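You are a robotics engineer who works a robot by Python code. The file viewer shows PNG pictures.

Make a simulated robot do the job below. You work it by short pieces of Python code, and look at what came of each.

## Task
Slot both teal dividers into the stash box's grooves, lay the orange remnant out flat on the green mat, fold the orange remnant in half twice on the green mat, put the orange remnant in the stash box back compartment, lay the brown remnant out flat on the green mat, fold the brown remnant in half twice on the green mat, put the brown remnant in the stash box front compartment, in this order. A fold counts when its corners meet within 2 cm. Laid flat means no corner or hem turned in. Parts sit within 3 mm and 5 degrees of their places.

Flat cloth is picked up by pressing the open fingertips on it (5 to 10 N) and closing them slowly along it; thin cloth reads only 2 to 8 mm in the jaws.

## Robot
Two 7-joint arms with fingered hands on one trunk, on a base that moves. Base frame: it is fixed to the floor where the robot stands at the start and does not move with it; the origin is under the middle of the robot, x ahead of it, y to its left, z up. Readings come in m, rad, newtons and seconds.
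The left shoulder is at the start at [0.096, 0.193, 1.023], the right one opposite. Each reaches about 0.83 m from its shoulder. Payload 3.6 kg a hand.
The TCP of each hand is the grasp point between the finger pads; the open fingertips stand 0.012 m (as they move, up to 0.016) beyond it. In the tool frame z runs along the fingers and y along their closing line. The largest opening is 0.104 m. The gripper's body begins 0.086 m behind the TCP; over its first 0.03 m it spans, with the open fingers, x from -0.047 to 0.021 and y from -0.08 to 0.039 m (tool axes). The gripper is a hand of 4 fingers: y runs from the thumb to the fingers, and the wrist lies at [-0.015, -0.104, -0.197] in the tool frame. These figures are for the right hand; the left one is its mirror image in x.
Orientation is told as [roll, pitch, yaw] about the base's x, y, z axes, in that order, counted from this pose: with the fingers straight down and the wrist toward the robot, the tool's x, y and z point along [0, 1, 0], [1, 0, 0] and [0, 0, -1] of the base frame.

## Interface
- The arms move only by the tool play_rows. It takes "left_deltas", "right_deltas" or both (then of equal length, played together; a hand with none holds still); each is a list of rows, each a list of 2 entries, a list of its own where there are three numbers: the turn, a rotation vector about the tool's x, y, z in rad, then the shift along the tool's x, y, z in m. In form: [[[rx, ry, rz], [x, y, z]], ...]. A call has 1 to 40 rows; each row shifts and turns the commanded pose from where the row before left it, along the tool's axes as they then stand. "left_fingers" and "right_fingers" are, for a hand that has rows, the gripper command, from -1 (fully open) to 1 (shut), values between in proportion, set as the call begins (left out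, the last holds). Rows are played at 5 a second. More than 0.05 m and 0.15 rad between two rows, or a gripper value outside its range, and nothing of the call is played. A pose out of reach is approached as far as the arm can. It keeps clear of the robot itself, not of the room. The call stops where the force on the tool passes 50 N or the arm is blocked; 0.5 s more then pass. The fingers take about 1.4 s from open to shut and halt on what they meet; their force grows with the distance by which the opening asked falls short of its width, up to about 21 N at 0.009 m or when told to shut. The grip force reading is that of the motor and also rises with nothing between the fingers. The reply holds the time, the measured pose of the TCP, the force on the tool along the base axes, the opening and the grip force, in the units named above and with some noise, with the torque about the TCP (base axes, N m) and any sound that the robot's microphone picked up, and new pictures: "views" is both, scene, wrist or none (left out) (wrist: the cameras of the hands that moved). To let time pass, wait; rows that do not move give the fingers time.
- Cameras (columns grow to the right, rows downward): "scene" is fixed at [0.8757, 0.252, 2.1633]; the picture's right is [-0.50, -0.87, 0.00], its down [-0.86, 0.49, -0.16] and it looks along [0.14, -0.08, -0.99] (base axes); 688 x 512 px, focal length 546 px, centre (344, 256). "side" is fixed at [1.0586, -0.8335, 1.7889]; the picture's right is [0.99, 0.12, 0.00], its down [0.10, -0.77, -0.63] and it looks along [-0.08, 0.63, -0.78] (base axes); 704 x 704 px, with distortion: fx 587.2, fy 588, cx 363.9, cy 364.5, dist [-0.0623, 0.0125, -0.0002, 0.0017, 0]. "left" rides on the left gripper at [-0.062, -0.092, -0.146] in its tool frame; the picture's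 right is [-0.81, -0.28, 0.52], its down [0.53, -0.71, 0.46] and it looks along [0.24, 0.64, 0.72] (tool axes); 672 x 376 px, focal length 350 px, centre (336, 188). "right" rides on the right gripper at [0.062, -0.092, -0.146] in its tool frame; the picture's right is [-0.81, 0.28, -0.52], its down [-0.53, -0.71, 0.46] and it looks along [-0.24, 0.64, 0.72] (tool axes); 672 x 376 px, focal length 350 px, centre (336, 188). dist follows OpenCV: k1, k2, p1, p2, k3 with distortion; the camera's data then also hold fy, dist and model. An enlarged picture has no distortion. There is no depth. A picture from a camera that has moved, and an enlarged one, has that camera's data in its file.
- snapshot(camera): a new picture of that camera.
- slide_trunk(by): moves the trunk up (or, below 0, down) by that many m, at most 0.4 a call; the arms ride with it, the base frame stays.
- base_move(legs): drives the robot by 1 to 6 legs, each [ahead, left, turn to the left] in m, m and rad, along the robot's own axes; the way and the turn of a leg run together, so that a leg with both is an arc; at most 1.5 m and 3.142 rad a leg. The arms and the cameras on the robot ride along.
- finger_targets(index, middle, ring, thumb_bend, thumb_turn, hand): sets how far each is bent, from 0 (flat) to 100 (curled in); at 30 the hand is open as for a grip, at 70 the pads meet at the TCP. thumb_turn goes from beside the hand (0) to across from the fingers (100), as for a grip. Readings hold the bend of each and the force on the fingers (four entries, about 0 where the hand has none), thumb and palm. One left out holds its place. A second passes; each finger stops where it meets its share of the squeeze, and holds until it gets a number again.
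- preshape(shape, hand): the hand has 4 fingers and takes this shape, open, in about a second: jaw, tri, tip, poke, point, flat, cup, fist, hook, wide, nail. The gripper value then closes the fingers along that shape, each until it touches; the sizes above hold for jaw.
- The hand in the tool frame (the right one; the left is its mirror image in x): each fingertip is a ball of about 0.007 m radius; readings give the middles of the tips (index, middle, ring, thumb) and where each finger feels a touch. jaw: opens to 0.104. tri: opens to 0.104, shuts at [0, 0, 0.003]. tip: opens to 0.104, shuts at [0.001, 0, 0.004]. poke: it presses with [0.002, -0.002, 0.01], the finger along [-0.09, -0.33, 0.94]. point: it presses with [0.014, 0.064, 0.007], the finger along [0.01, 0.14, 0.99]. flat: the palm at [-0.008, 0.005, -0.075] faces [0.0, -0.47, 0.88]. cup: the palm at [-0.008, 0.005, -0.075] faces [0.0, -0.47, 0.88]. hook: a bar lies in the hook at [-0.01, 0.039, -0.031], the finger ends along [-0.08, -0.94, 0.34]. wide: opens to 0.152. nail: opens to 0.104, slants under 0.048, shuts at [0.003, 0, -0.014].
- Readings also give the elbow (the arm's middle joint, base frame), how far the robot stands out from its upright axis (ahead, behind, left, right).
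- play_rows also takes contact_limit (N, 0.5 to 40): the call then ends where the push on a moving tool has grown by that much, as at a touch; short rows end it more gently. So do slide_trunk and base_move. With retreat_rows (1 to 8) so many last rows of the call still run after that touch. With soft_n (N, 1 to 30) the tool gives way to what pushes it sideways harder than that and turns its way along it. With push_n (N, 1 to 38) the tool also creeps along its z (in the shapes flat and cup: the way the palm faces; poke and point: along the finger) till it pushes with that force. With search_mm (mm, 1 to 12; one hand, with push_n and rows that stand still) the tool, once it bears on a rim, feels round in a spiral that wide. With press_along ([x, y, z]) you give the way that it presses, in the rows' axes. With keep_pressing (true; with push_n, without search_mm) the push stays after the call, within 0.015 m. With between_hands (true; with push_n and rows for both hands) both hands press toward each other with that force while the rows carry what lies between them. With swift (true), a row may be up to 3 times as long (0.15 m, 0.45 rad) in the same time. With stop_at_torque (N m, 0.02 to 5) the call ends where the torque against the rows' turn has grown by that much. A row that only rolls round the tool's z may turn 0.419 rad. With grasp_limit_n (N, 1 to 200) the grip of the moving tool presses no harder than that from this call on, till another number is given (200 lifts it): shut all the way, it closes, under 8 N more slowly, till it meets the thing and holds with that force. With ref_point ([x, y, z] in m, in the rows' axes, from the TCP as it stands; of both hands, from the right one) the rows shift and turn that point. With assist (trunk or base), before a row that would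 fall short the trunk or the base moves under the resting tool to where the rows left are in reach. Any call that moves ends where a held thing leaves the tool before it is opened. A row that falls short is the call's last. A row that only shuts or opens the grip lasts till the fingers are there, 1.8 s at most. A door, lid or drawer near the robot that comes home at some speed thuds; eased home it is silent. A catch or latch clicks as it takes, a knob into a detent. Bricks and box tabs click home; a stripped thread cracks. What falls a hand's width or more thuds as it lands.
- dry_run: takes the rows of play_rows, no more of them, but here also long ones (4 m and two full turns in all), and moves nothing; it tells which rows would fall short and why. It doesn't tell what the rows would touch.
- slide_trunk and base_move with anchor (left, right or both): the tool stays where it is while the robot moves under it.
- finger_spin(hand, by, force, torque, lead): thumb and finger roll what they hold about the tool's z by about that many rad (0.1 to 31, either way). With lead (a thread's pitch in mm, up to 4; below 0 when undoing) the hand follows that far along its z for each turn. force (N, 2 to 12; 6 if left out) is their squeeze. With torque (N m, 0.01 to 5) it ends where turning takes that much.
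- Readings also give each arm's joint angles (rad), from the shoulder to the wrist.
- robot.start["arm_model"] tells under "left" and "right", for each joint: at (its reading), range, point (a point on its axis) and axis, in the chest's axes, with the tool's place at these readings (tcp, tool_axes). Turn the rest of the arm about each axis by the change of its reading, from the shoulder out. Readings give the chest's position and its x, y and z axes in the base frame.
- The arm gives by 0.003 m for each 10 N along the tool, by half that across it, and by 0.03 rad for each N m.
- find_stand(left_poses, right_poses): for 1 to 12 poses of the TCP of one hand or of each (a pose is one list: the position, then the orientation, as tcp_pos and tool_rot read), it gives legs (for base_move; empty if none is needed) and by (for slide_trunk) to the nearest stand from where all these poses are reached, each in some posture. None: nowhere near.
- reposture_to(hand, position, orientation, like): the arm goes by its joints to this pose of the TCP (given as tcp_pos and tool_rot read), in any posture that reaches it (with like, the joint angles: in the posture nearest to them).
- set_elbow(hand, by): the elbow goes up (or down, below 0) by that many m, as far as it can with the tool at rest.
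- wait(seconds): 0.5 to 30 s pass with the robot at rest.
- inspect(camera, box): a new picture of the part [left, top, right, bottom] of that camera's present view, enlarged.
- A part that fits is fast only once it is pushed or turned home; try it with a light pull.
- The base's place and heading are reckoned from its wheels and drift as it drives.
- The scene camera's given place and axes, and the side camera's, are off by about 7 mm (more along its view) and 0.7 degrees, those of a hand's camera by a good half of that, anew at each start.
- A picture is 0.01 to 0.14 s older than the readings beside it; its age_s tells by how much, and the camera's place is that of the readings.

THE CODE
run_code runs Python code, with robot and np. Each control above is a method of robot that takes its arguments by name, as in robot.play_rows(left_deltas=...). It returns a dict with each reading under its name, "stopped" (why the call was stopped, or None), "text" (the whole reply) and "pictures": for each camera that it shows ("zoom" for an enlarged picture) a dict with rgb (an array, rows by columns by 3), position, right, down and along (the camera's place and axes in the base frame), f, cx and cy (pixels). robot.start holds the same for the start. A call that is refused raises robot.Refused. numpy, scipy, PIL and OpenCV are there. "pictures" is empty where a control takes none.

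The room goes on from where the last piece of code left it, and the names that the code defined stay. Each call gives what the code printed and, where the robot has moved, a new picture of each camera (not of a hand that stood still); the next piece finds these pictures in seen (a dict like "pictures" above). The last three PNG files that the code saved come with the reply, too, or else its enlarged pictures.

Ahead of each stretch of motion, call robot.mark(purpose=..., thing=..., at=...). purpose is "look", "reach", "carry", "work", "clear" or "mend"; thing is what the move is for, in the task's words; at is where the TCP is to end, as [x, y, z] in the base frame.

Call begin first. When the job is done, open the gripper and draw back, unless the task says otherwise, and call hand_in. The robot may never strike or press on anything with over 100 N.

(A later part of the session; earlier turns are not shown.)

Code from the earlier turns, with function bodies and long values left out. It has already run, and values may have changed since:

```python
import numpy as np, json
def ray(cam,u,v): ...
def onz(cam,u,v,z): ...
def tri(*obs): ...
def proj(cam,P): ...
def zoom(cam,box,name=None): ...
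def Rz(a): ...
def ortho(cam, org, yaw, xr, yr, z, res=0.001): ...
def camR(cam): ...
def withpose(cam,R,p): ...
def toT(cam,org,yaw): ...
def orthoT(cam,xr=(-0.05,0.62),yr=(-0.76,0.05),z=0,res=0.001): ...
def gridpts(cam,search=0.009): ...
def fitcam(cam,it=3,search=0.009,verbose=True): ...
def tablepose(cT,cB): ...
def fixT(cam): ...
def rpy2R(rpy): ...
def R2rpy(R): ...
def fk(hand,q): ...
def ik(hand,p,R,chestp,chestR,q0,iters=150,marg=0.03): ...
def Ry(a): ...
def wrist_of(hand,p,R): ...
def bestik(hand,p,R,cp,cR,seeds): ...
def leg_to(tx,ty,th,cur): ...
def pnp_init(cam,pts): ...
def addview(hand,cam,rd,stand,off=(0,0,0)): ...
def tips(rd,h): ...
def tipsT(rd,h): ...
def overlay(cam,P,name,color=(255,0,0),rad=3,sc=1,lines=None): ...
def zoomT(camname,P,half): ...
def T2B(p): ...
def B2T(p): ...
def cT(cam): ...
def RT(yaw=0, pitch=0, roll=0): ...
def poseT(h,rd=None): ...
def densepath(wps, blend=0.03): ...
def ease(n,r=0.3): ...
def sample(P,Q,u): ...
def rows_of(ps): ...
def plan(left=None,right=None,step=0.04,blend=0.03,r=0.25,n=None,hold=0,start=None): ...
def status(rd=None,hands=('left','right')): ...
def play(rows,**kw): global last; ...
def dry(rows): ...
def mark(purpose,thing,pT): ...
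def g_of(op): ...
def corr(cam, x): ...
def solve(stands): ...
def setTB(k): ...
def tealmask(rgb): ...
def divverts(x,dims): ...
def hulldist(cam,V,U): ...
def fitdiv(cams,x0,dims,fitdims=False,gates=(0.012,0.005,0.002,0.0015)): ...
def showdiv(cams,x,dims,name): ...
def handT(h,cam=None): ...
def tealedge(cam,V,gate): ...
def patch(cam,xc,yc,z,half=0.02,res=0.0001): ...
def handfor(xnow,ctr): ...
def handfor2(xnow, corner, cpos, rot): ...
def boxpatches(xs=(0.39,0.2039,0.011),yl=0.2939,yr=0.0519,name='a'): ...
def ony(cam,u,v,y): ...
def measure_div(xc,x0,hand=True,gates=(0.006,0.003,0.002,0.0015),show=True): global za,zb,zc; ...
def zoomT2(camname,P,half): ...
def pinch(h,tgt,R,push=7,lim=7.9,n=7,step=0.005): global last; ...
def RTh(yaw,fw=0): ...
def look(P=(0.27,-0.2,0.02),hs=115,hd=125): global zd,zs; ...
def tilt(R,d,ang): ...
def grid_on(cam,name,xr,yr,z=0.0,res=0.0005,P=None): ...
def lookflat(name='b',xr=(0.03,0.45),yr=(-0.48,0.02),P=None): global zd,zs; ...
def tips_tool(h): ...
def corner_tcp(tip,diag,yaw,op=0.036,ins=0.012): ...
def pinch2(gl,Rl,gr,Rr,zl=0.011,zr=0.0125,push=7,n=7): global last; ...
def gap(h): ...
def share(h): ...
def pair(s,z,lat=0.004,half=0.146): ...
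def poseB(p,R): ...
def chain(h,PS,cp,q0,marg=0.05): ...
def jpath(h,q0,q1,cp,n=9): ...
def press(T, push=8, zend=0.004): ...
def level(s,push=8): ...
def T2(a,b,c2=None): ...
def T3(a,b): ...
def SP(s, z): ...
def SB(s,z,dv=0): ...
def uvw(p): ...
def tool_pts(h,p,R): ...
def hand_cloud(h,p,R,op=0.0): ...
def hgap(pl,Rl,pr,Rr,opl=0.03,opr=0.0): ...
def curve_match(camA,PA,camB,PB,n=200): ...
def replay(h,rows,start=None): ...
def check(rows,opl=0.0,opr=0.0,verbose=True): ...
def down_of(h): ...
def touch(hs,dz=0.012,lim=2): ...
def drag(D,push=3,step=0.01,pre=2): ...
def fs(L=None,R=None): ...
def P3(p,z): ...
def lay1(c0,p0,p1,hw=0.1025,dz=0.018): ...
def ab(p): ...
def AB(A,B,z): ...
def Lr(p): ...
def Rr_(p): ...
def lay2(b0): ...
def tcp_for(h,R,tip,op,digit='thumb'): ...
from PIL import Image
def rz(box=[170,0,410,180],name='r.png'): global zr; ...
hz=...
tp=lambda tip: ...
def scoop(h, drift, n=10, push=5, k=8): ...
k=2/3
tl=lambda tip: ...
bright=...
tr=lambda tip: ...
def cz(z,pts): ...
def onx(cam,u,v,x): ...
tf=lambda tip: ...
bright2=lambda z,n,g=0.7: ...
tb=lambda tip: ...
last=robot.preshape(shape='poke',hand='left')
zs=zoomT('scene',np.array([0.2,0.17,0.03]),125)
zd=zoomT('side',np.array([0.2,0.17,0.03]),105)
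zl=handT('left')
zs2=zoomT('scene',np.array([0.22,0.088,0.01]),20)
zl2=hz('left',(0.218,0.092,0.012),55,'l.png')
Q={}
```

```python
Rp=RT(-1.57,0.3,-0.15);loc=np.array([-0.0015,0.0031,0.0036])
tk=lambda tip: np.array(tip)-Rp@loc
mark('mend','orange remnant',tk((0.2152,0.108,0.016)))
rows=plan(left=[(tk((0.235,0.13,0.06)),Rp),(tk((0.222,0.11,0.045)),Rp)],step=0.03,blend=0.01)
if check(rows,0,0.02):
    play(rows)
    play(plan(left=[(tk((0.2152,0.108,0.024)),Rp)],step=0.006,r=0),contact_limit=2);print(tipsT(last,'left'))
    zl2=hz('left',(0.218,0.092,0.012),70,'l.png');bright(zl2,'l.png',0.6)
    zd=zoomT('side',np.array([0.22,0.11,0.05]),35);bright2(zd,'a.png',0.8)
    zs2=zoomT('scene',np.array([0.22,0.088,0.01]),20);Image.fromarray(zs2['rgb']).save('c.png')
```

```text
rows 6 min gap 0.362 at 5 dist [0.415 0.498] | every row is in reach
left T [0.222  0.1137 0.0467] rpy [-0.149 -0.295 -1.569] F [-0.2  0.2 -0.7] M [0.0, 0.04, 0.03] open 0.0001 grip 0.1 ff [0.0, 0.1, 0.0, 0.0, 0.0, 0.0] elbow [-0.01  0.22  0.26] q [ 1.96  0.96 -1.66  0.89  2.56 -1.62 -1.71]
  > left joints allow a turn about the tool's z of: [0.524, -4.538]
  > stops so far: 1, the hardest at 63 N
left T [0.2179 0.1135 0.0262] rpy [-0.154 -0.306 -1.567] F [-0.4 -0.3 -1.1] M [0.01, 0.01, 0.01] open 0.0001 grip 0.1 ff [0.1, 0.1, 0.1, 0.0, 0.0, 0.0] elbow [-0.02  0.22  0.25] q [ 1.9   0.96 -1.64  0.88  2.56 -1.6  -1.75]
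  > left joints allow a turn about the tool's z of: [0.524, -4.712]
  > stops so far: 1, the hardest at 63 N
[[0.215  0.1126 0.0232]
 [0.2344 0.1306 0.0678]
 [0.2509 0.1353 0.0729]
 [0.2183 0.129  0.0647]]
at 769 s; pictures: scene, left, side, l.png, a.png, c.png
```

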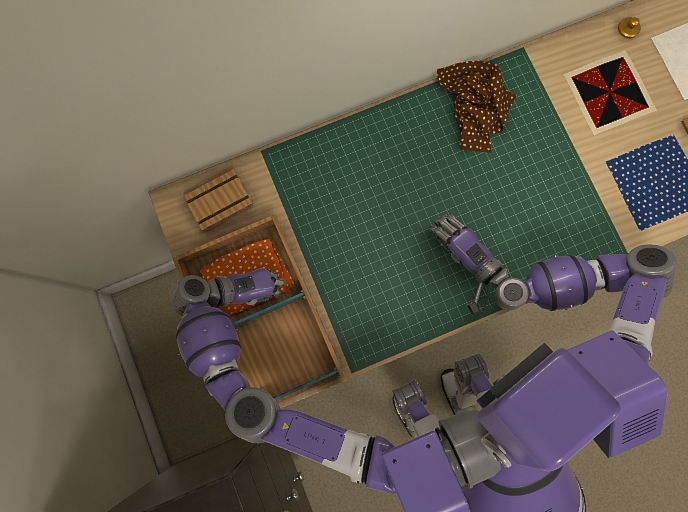

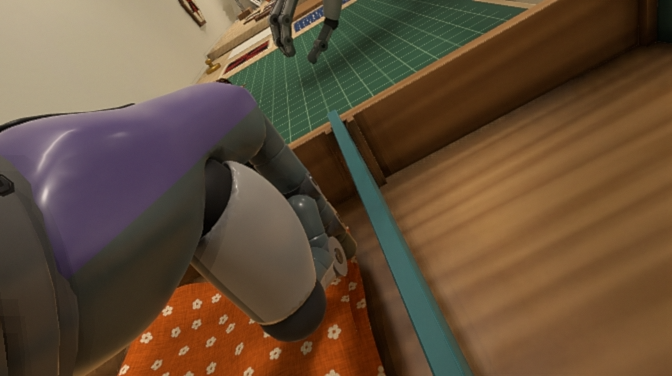

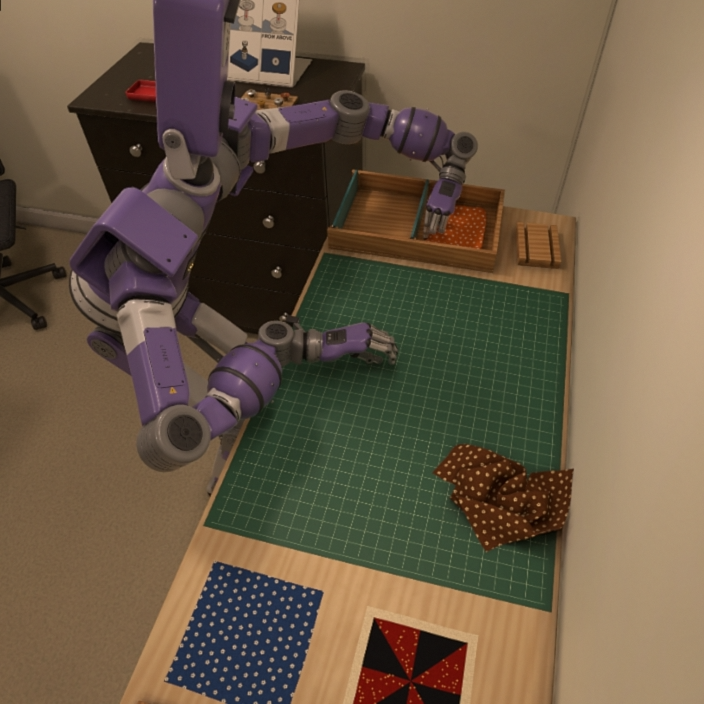

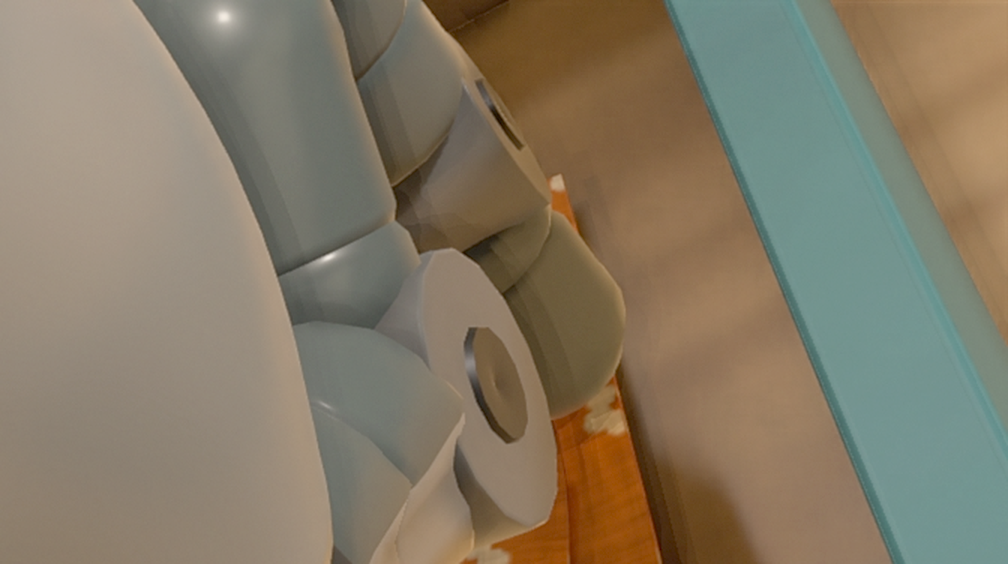

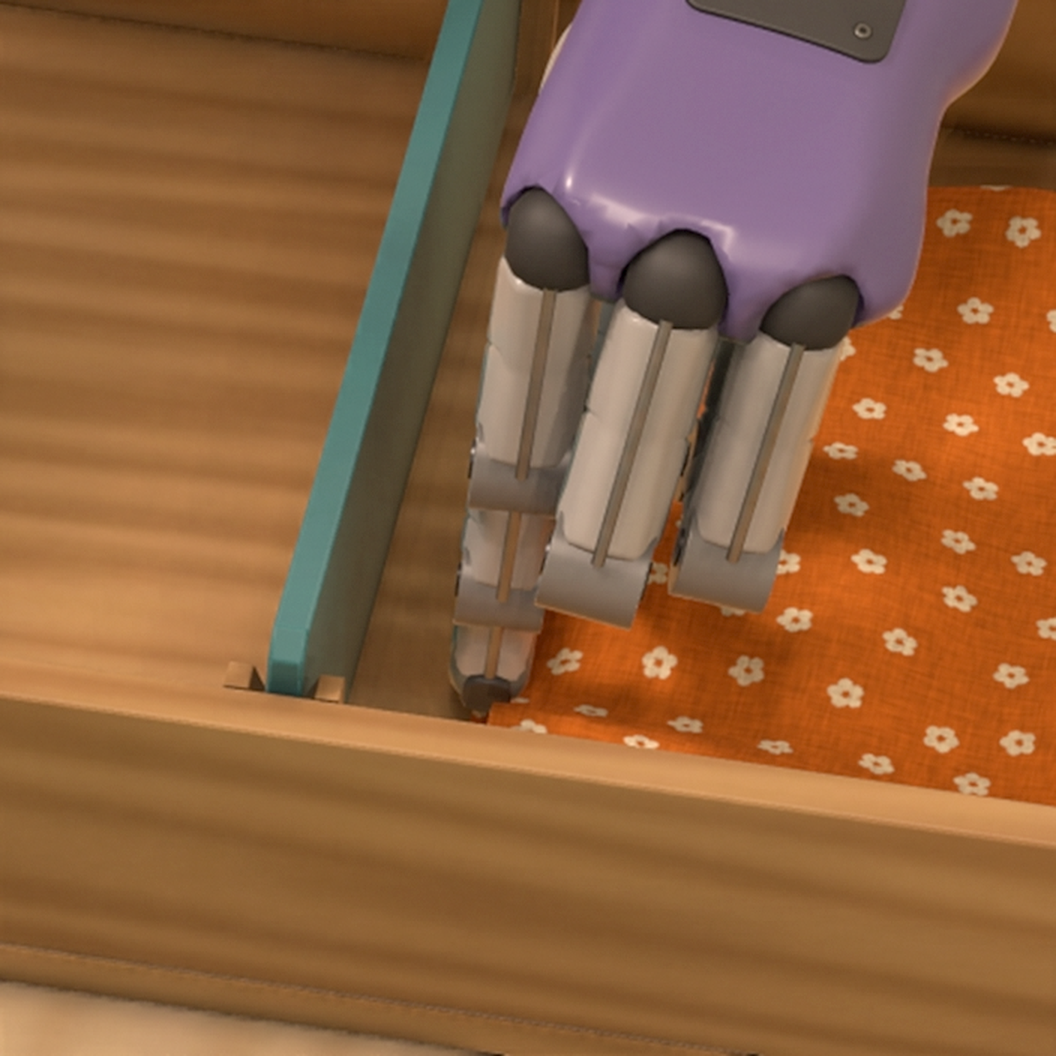

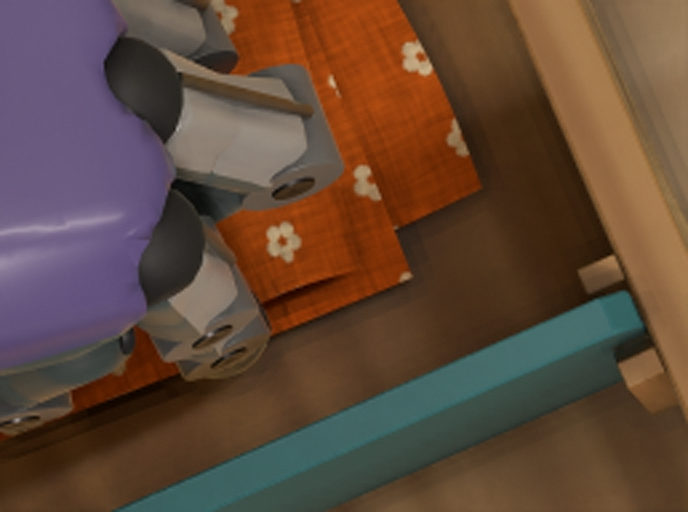

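```python
p0,R0_=poseT('left')
play(plan(left=[(p0+[0.0003,-0.004,-0.004],R0_),(p0+[0.0003,-0.004,-0.014],R0_)],step=0.004,r=0,blend=0.002),contact_limit=1.5);print(tipsT(last,'left')[0])
drag({'left':(0.0,-0.013)},push=2,step=0.004,pre=1);print(tipsT(last,'left')[0])
zl2=hz('left',(0.218,0.085,0.012),70,'l.png');bright(zl2,'l.png',0.6)
zs2=zoomT('scene',np.array([0.22,0.088,0.01]),20);Image.fromarray(zs2['rgb']).save('c.png')
```

```text
STOPPED: stopped in row 4 (left hand): the force on the tool changed by as much as was asked; the commanded pose now lies on the row's line, as far along as the tool got
left T [0.218  0.1087 0.0177] rpy [-0.154 -0.306 -1.569] F [0.2 0.3 1.3] M [-0.03, 0.01, 0.01] open 0.0001 grip 0.1 ff [0.0, 0.1, 0.0, 0.1, 0.0, 0.0] elbow [-0.01  0.21  0.25] q [ 1.88  0.95 -1.63  0.88  2.55 -1.59 -1.75]
  > left joints allow a turn about the tool's z of: [0.524, -4.712]
  > stops so far: 1, the hardest at 63 N
  > stopped in row 4 (left hand): the force on the tool changed by as much as was asked; the commanded pose now lies on the row's line, as far along as the tool got
[0.2151 0.1077 0.0147]
left T [0.2185 0.0965 0.0178] rpy [-0.155 -0.304 -1.571] F [-0.5  1.4  1.4] M [0.04, 0.01, 0.0] open 0.0001 grip 0.1 ff [0.0, 0.0, 0.0, 0.0, 0.0, 0.1] elbow [-0.01  0.22  0.25] q [ 1.88  0.96 -1.62  0.94  2.55 -1.55 -1.72]
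  > left joints allow a turn about the tool's z of: [0.524, -4.712]
  > stops so far: 1, the hardest at 63 N
[0.216  0.0965 0.0147]
at 772 s; pictures: scene, left, side, l.png, c.png
```

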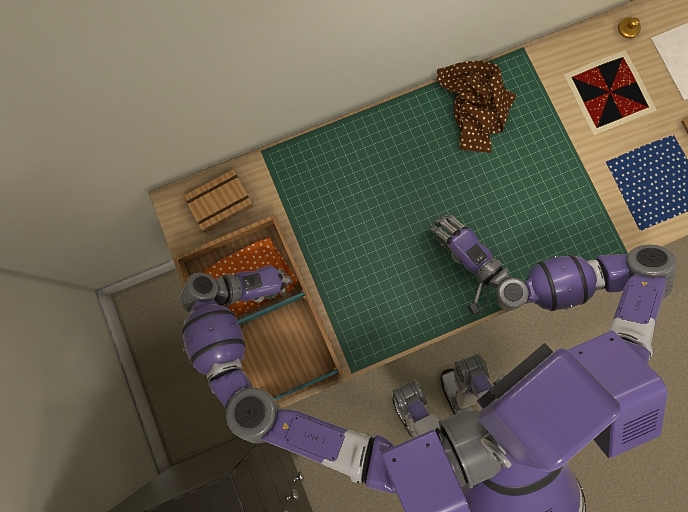

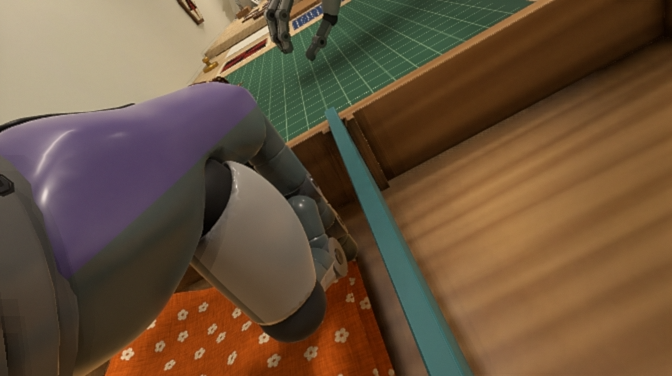

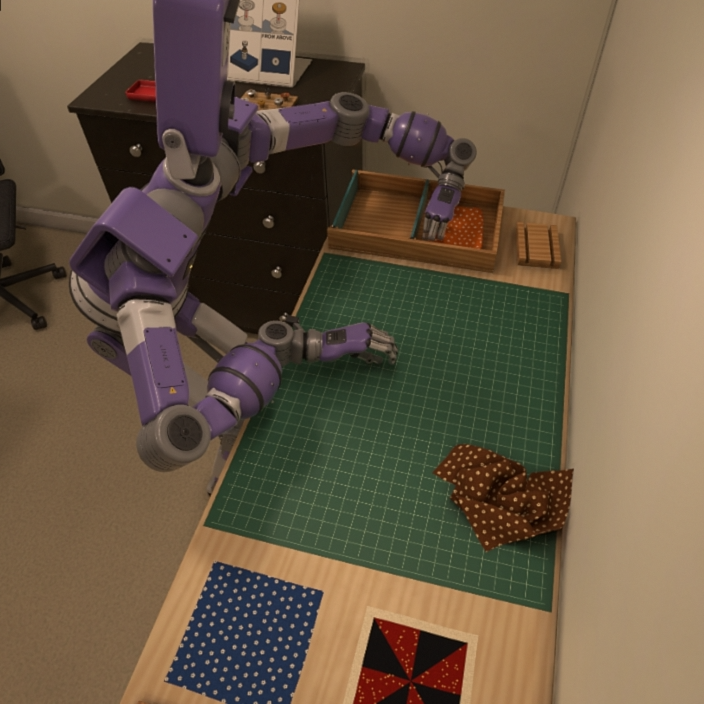

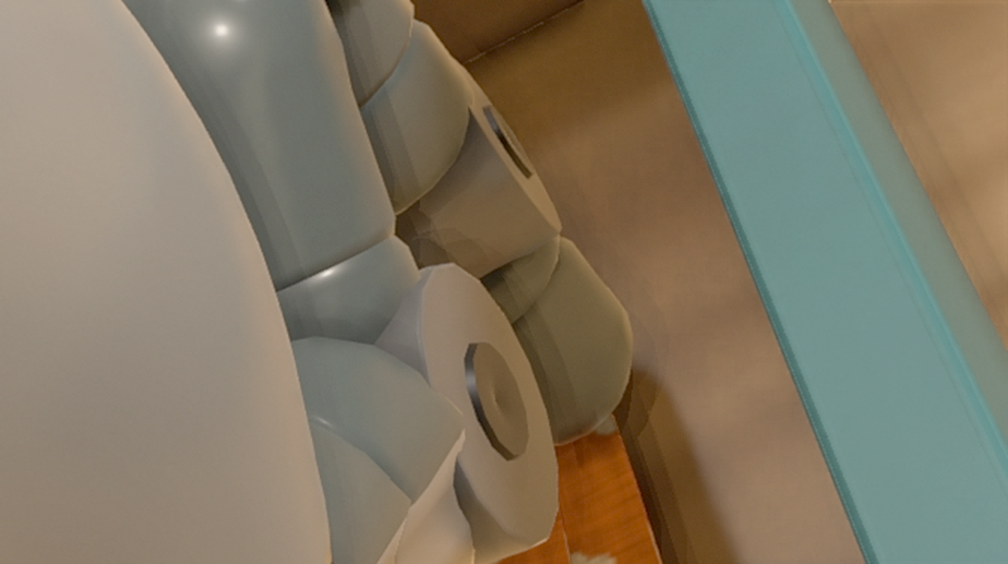

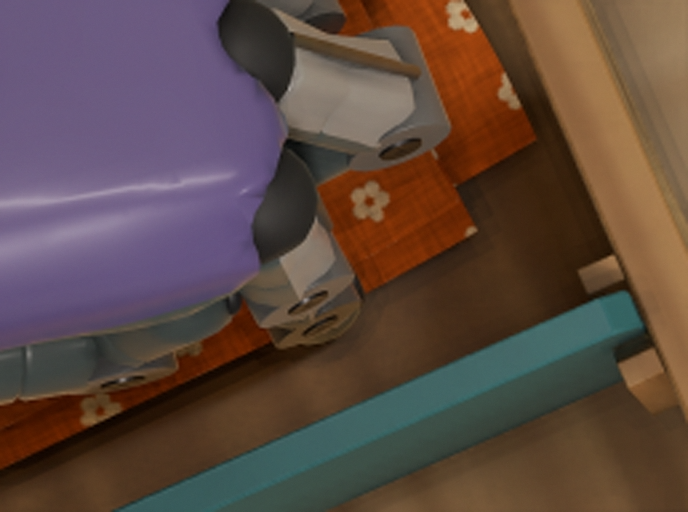

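```python
status()
import inspect as _i
print(tipsT(last,'left'))
print(poseT('left'))
```

```text
left T [0.2185 0.0965 0.0178] rpy [-0.155 -0.304 -1.571] F [-0.5  1.4  1.4] M [0.04, 0.01, 0.0] open 0.0001 grip 0.1 ff [0.0, 0.0, 0.0, 0.0, 0.0, 0.1] elbow [-0.01  0.22  0.25] q [ 1.88  0.96 -1.62  0.94  2.55 -1.55 -1.72]
right T [ 0.204  -0.3001  0.04  ] rpy [ 0.007 -0.781  0.299] F [ 0.6 -0.4  0. ] M [0.01, 0.02, 0.04] open 0.0212 grip 0.0 ff [0.0, 0.1, 0.0, 0.0, 0.0, 0.0] elbow [-0.06 -0.65  0.17] q [ 1.36  0.99 -1.55  2.34 -0.64 -1.08  1.66]
  > left joints allow a turn about the tool's z of: [0.524, -4.712]
  > stops so far: 1, the hardest at 63 N
[[0.216  0.0965 0.0147]
 [0.2352 0.1135 0.0594]
 [0.2517 0.1181 0.0645]
 [0.219  0.112  0.0563]]
(array([0.2185, 0.0965, 0.0178]), array([[ 0.988 , -0.0006, -0.1546],
       [-0.0468, -0.9541, -0.2957],
       [-0.1473,  0.2993, -0.9427]]))
at 772 s; pictures: none, as the robot has not moved
```

```python
zs3=zoomT('scene',np.array([0.22,0.085,0.012]),16);bright2(zs3,'a.png',0.7)
zl=hz('left',np.array([0.22,0.08,0.012]),70,'b.png');bright(zl,'b.png',0.7)
zs4=zoomT('scene',np.array([0.27,0.16,0.012]),50);bright2(zs4,'c.png',0.7)
print(zs3['f'],zs2['f'],zs3['rgb'].shape)
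```

```text
8730.3 8730.3 (512, 688, 3)
at 772 s; pictures: a.png, b.png, c.png
```

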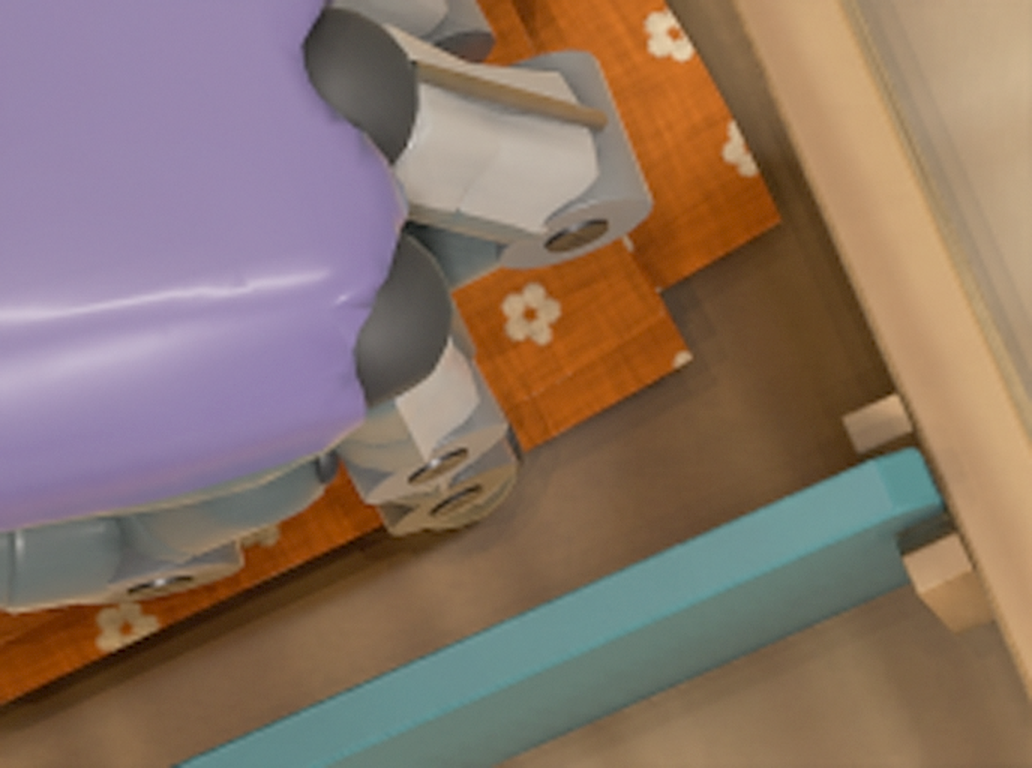

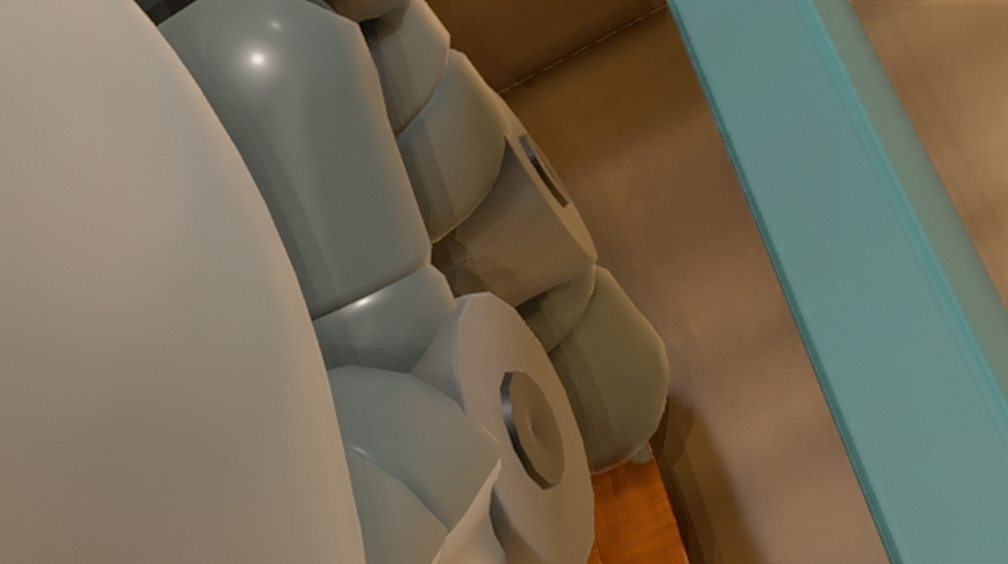

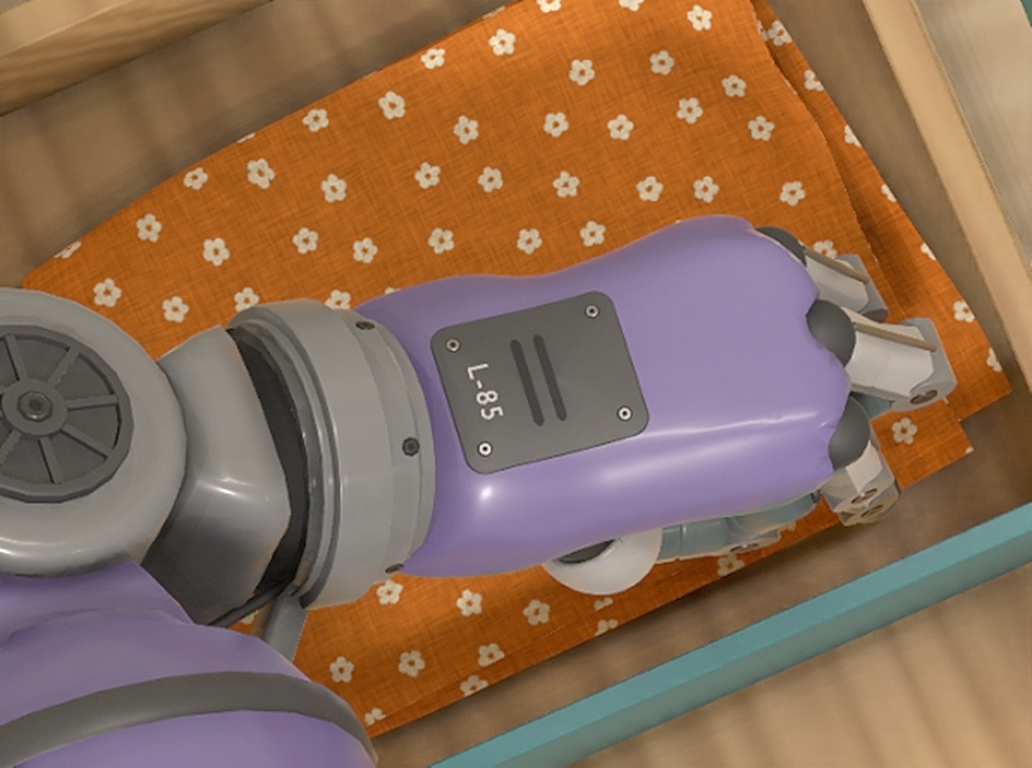

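```python
p,R=poseT('left')
mark('work','orange remnant: square up the corners',p+[0,-0.009,0])
rows=plan(left=[(p+[-0.0005,-0.009,0],R)],step=0.003)
check(rows)
play(rows,push_n=2,press_along=down_of('left'))
print(tipsT(last,'left')[0])
zs5=zoomT('scene',np.array([0.22,0.085,0.012]),16);bright2(zs5,'a.png',0.7)
zs6=zoomT('side',np.array([0.22,0.085,0.012]),30);bright2(zs6,'b.png',0.7)
```

```text
rows 5 min gap 0.337 at 4 dist [0.389 0.396] | every row is in reach
left T [0.2169 0.0879 0.0181] rpy [-0.153 -0.304 -1.569] F [ 0.8 -0.4  0.5] M [0.02, 0.04, 0.01] open 0.0001 grip 0.1 ff [0.0, 0.0, 0.0, 0.0, 0.1, 0.1] elbow [-0.01  0.22  0.25] q [ 1.88  0.97 -1.62  0.98  2.54 -1.52 -1.7 ]
  > left joints allow a turn about the tool's z of: [0.698, -4.712]
  > stops so far: 1, the hardest at 63 N
[0.2146 0.0849 0.0146]
at 773 s; pictures: scene, left, side, a.png, b.png
```

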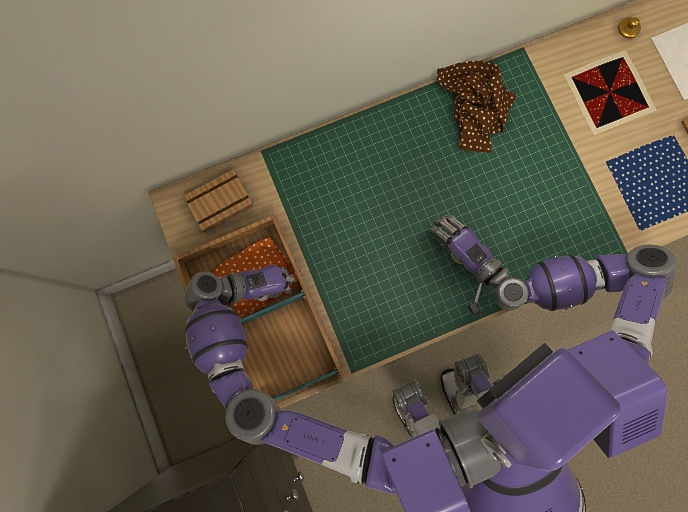

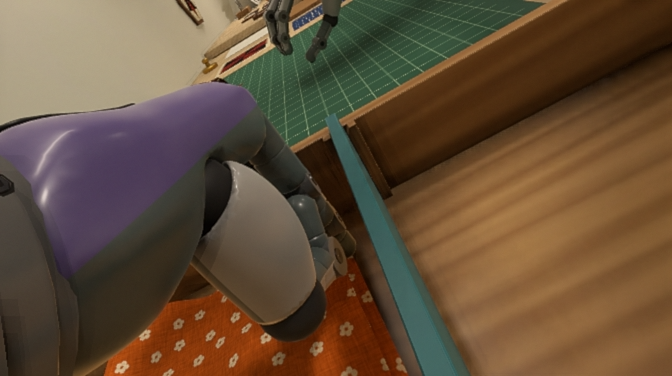

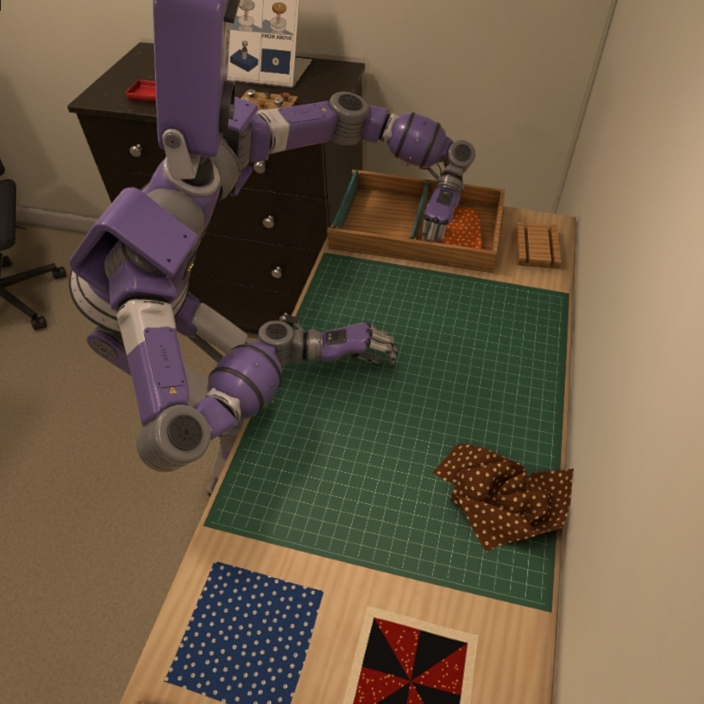

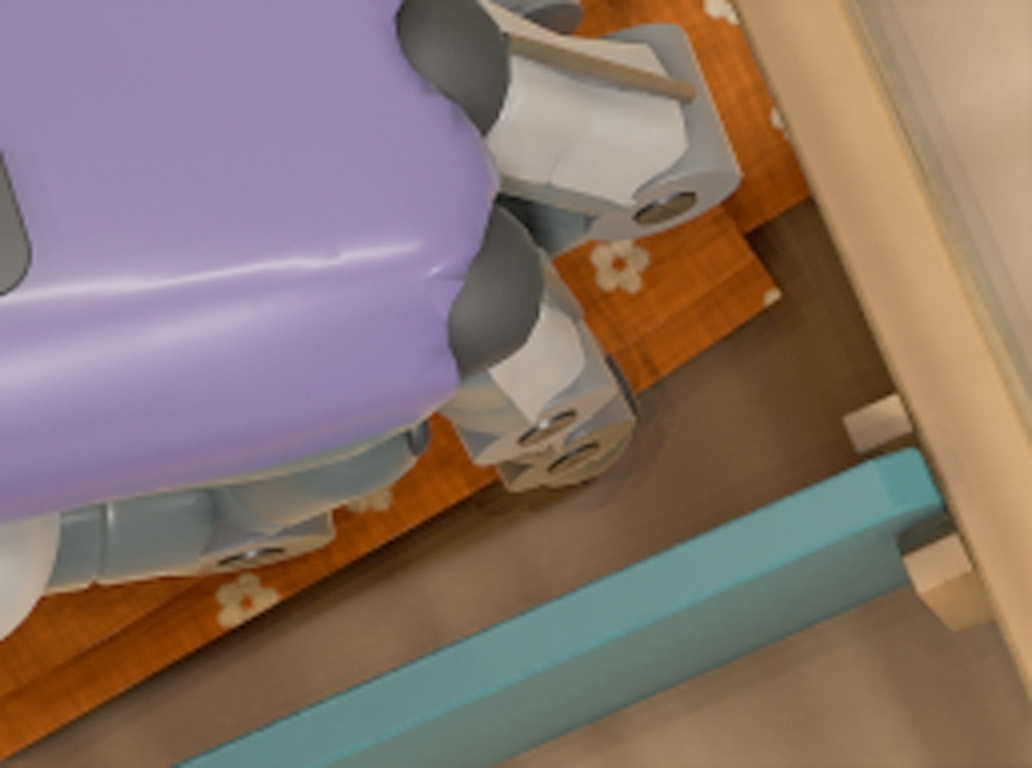

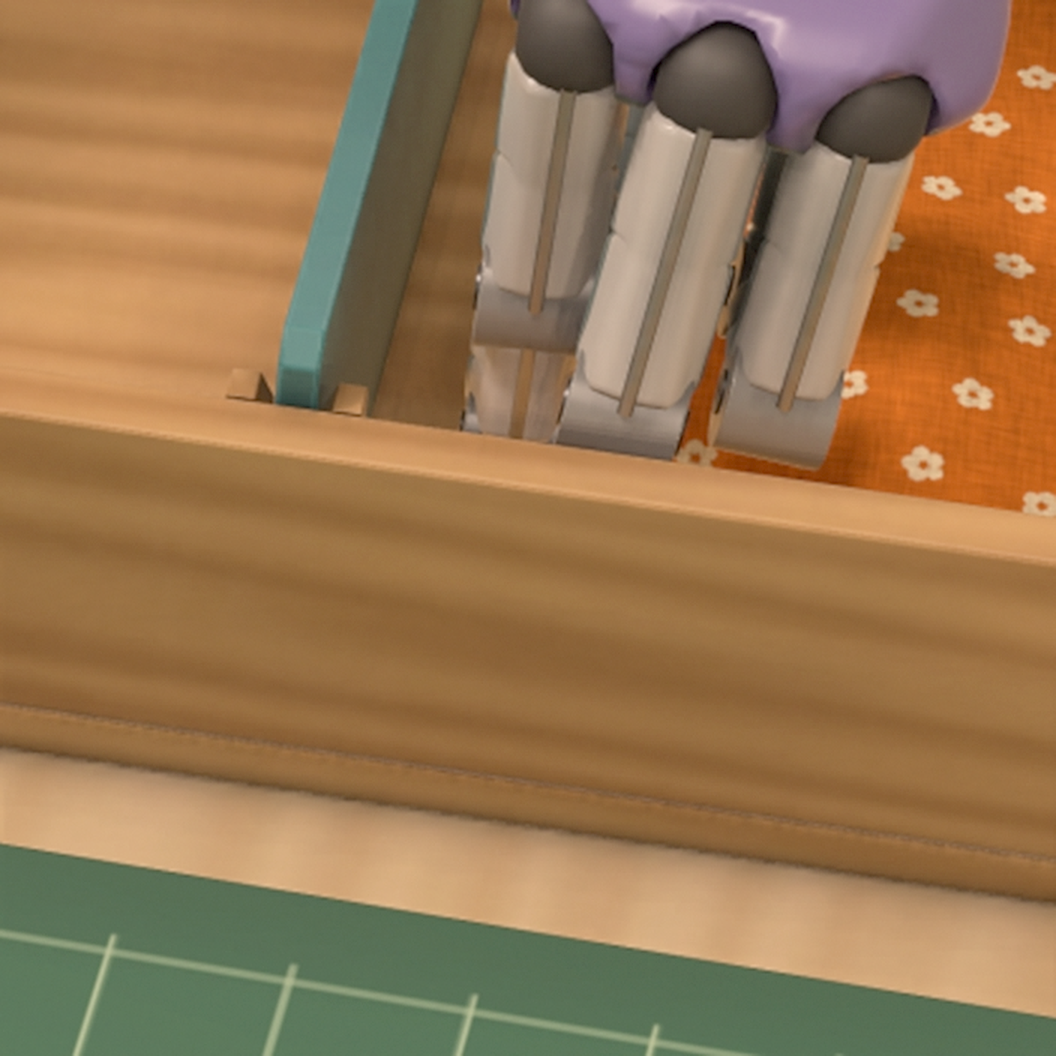

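```python
c=zs5
print('cam',c['position'] if 'position' in c else c.keys())
for nm,(u,v),z in [('IL now',(780,297),0.009),('IL before',(692,358),0.009),('IR before',(780,220),0.008),('IR edge at rim',(808,198),0.008),('rim inner',(808,198),0.06),('rim inner2',(740,10),0.06),('fl before',(668,35),0.008),('fl now',(722,5),0.008),('OL fl before',(532,313),0.011),('OL fl now',(620,265),0.011)]:
    print(nm,onz(c,u/1.5,v/1.5,z).round(4))
zs7=zoomT('scene',np.array([0.27,0.075,0.012]),26);bright2(zs7,'a.png',0.6)
```

```text
cam [0.0491 0.0059 1.3254]
IL now [0.2196 0.0576 0.009 ]
IL before [0.2172 0.0681 0.009 ]
IR before [0.227  0.0547 0.008 ]
IR edge at rim [0.2279 0.0513 0.008 ]
rim inner [0.2209 0.0495 0.06  ]
rim inner2 [0.2405 0.0487 0.06  ]
fl before [0.2488 0.0582 0.008 ]
fl now [0.2495 0.052  0.008 ]
OL fl before [0.2274 0.0812 0.011 ]
OL fl now [0.2285 0.0712 0.011 ]
at 773 s; pictures: a.png
```

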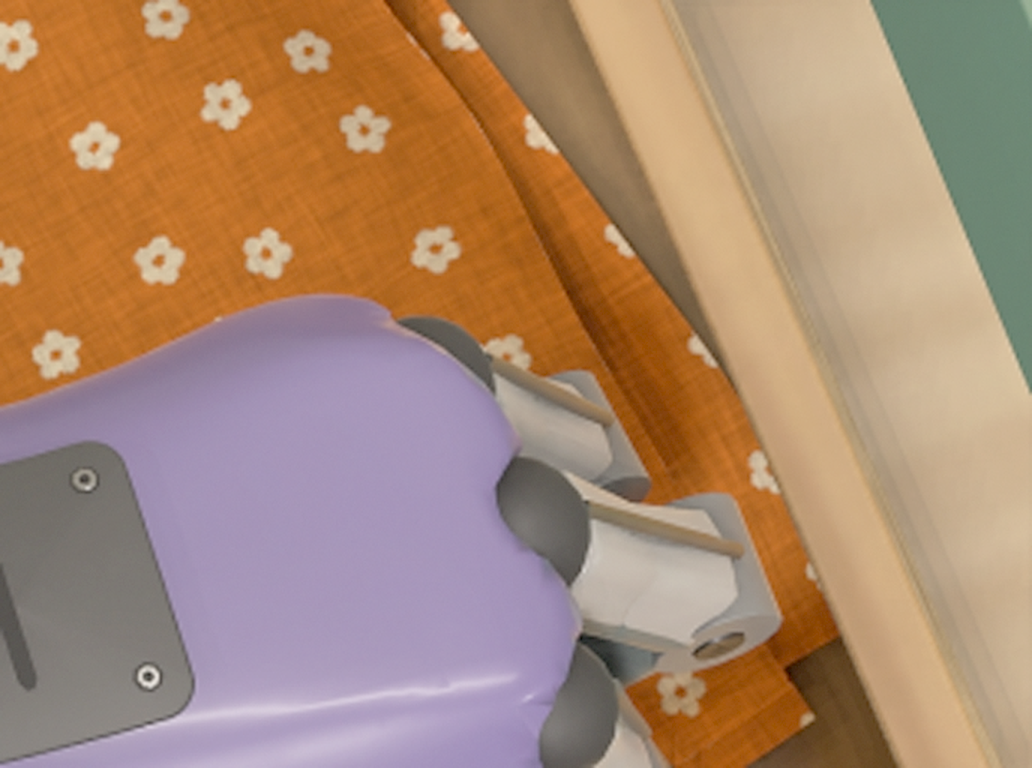

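```python
p,R=poseT('left');tip=tipsT(last,'left')[0]
tl=R.T@(tip-p)
R2=RT(-1.57,0.36,-0.15)
tip2=tip+[-0.0005,-0.0035,0]
p2=tip2-R2@tl
rows=plan(left=[(p2,R2)],step=0.002)
if check(rows): play(rows,push_n=2,press_along=down_of('left'))
print(tipsT(last,'left')[0])
zs5=zoomT('scene',np.array([0.22,0.085,0.012]),16);bright2(zs5,'a.png',0.7)
```

```text
rows 12 min gap 0.337 at 2 dist [0.386 0.389] | every row is in reach
left T [0.2171 0.0843 0.0174] rpy [-0.143 -0.357 -1.572] F [0.6 0.9 2.6] M [0.01, 0.0, 0.0] open 0.0001 grip 0.1 ff [0.0, 0.0, 0.0, 0.0, 0.0, 0.0] elbow [-0.02  0.22  0.24] q [ 1.85  0.96 -1.6   0.95  2.58 -1.54 -1.74]
  > left joints allow a turn about the tool's z of: [0.698, -4.712]
  > stops so far: 1, the hardest at 63 N
[0.2144 0.0834 0.0152]
at 776 s; pictures: scene, left, side, a.png
```

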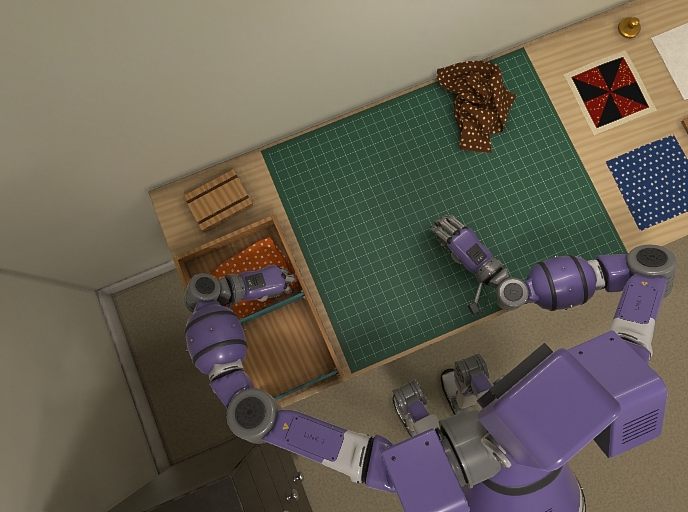

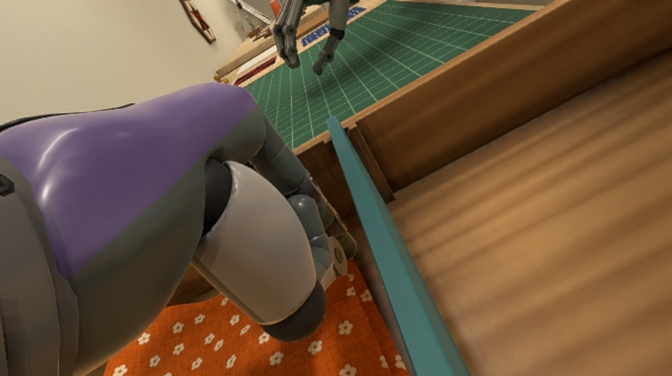

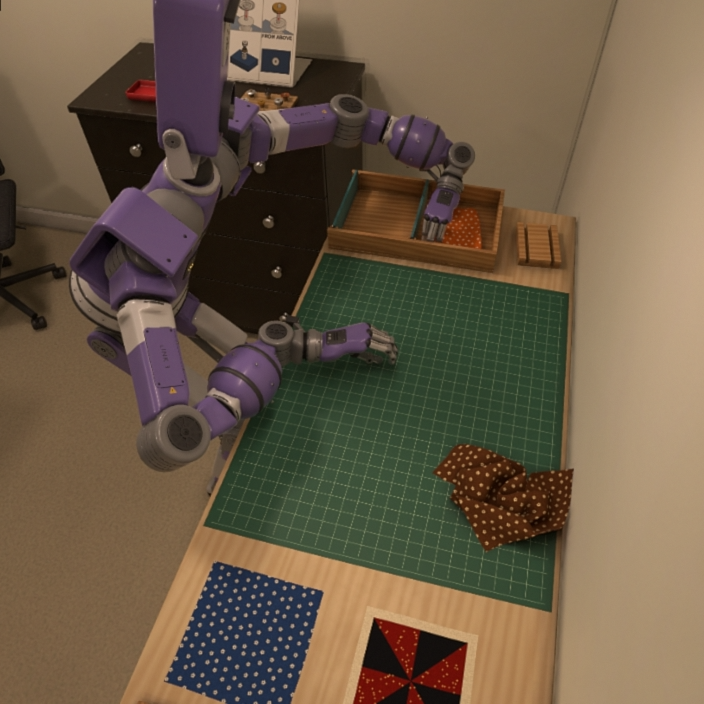

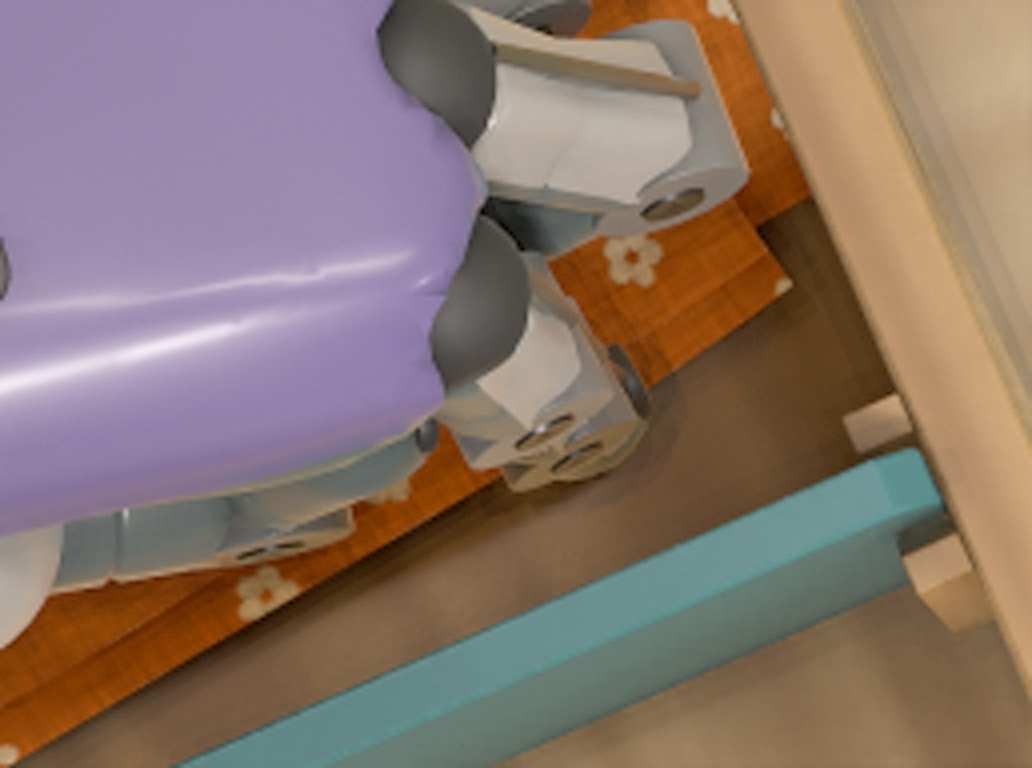

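```python
p,R=poseT('left')
goal=np.array([0.235,0.10,0.13])
mark('clear','orange remnant',goal)
rows=plan(left=[(p+[0,0,0.03],R),(np.array([0.222,0.092,0.085]),R),(goal,RT(-1.4,0.36,-0.1))],step=0.03)
if check(rows): play(rows)
zs5=zoomT('scene',np.array([0.22,0.075,0.012]),16);bright2(zs5,'a.png',0.7)
zl=hz('left',np.array([0.225,0.06,0.012]),45,'b.png');bright(zl,'b.png',0.6)
```

```text
rows 6 min gap 0.336 at 0 dist [0.385 0.411] | every row is in reach
left T [0.2357 0.0988 0.1304] rpy [-0.1   -0.36  -1.404] F [-0.1 -1.3  1. ] M [0.02, 0.01, 0.01] open 0.0001 grip 0.0 ff [0.0, 0.1, 0.0, 0.1, 0.1, 0.0] elbow [-0.05  0.25  0.28] q [ 2.02  1.11 -1.48  1.14  2.54 -1.48 -1.43]
  > left joints allow a turn about the tool's z of: [0.698, -4.363]
  > stops so far: 1, the hardest at 63 N
at 778 s; pictures: scene, left, side, a.png, b.png
```

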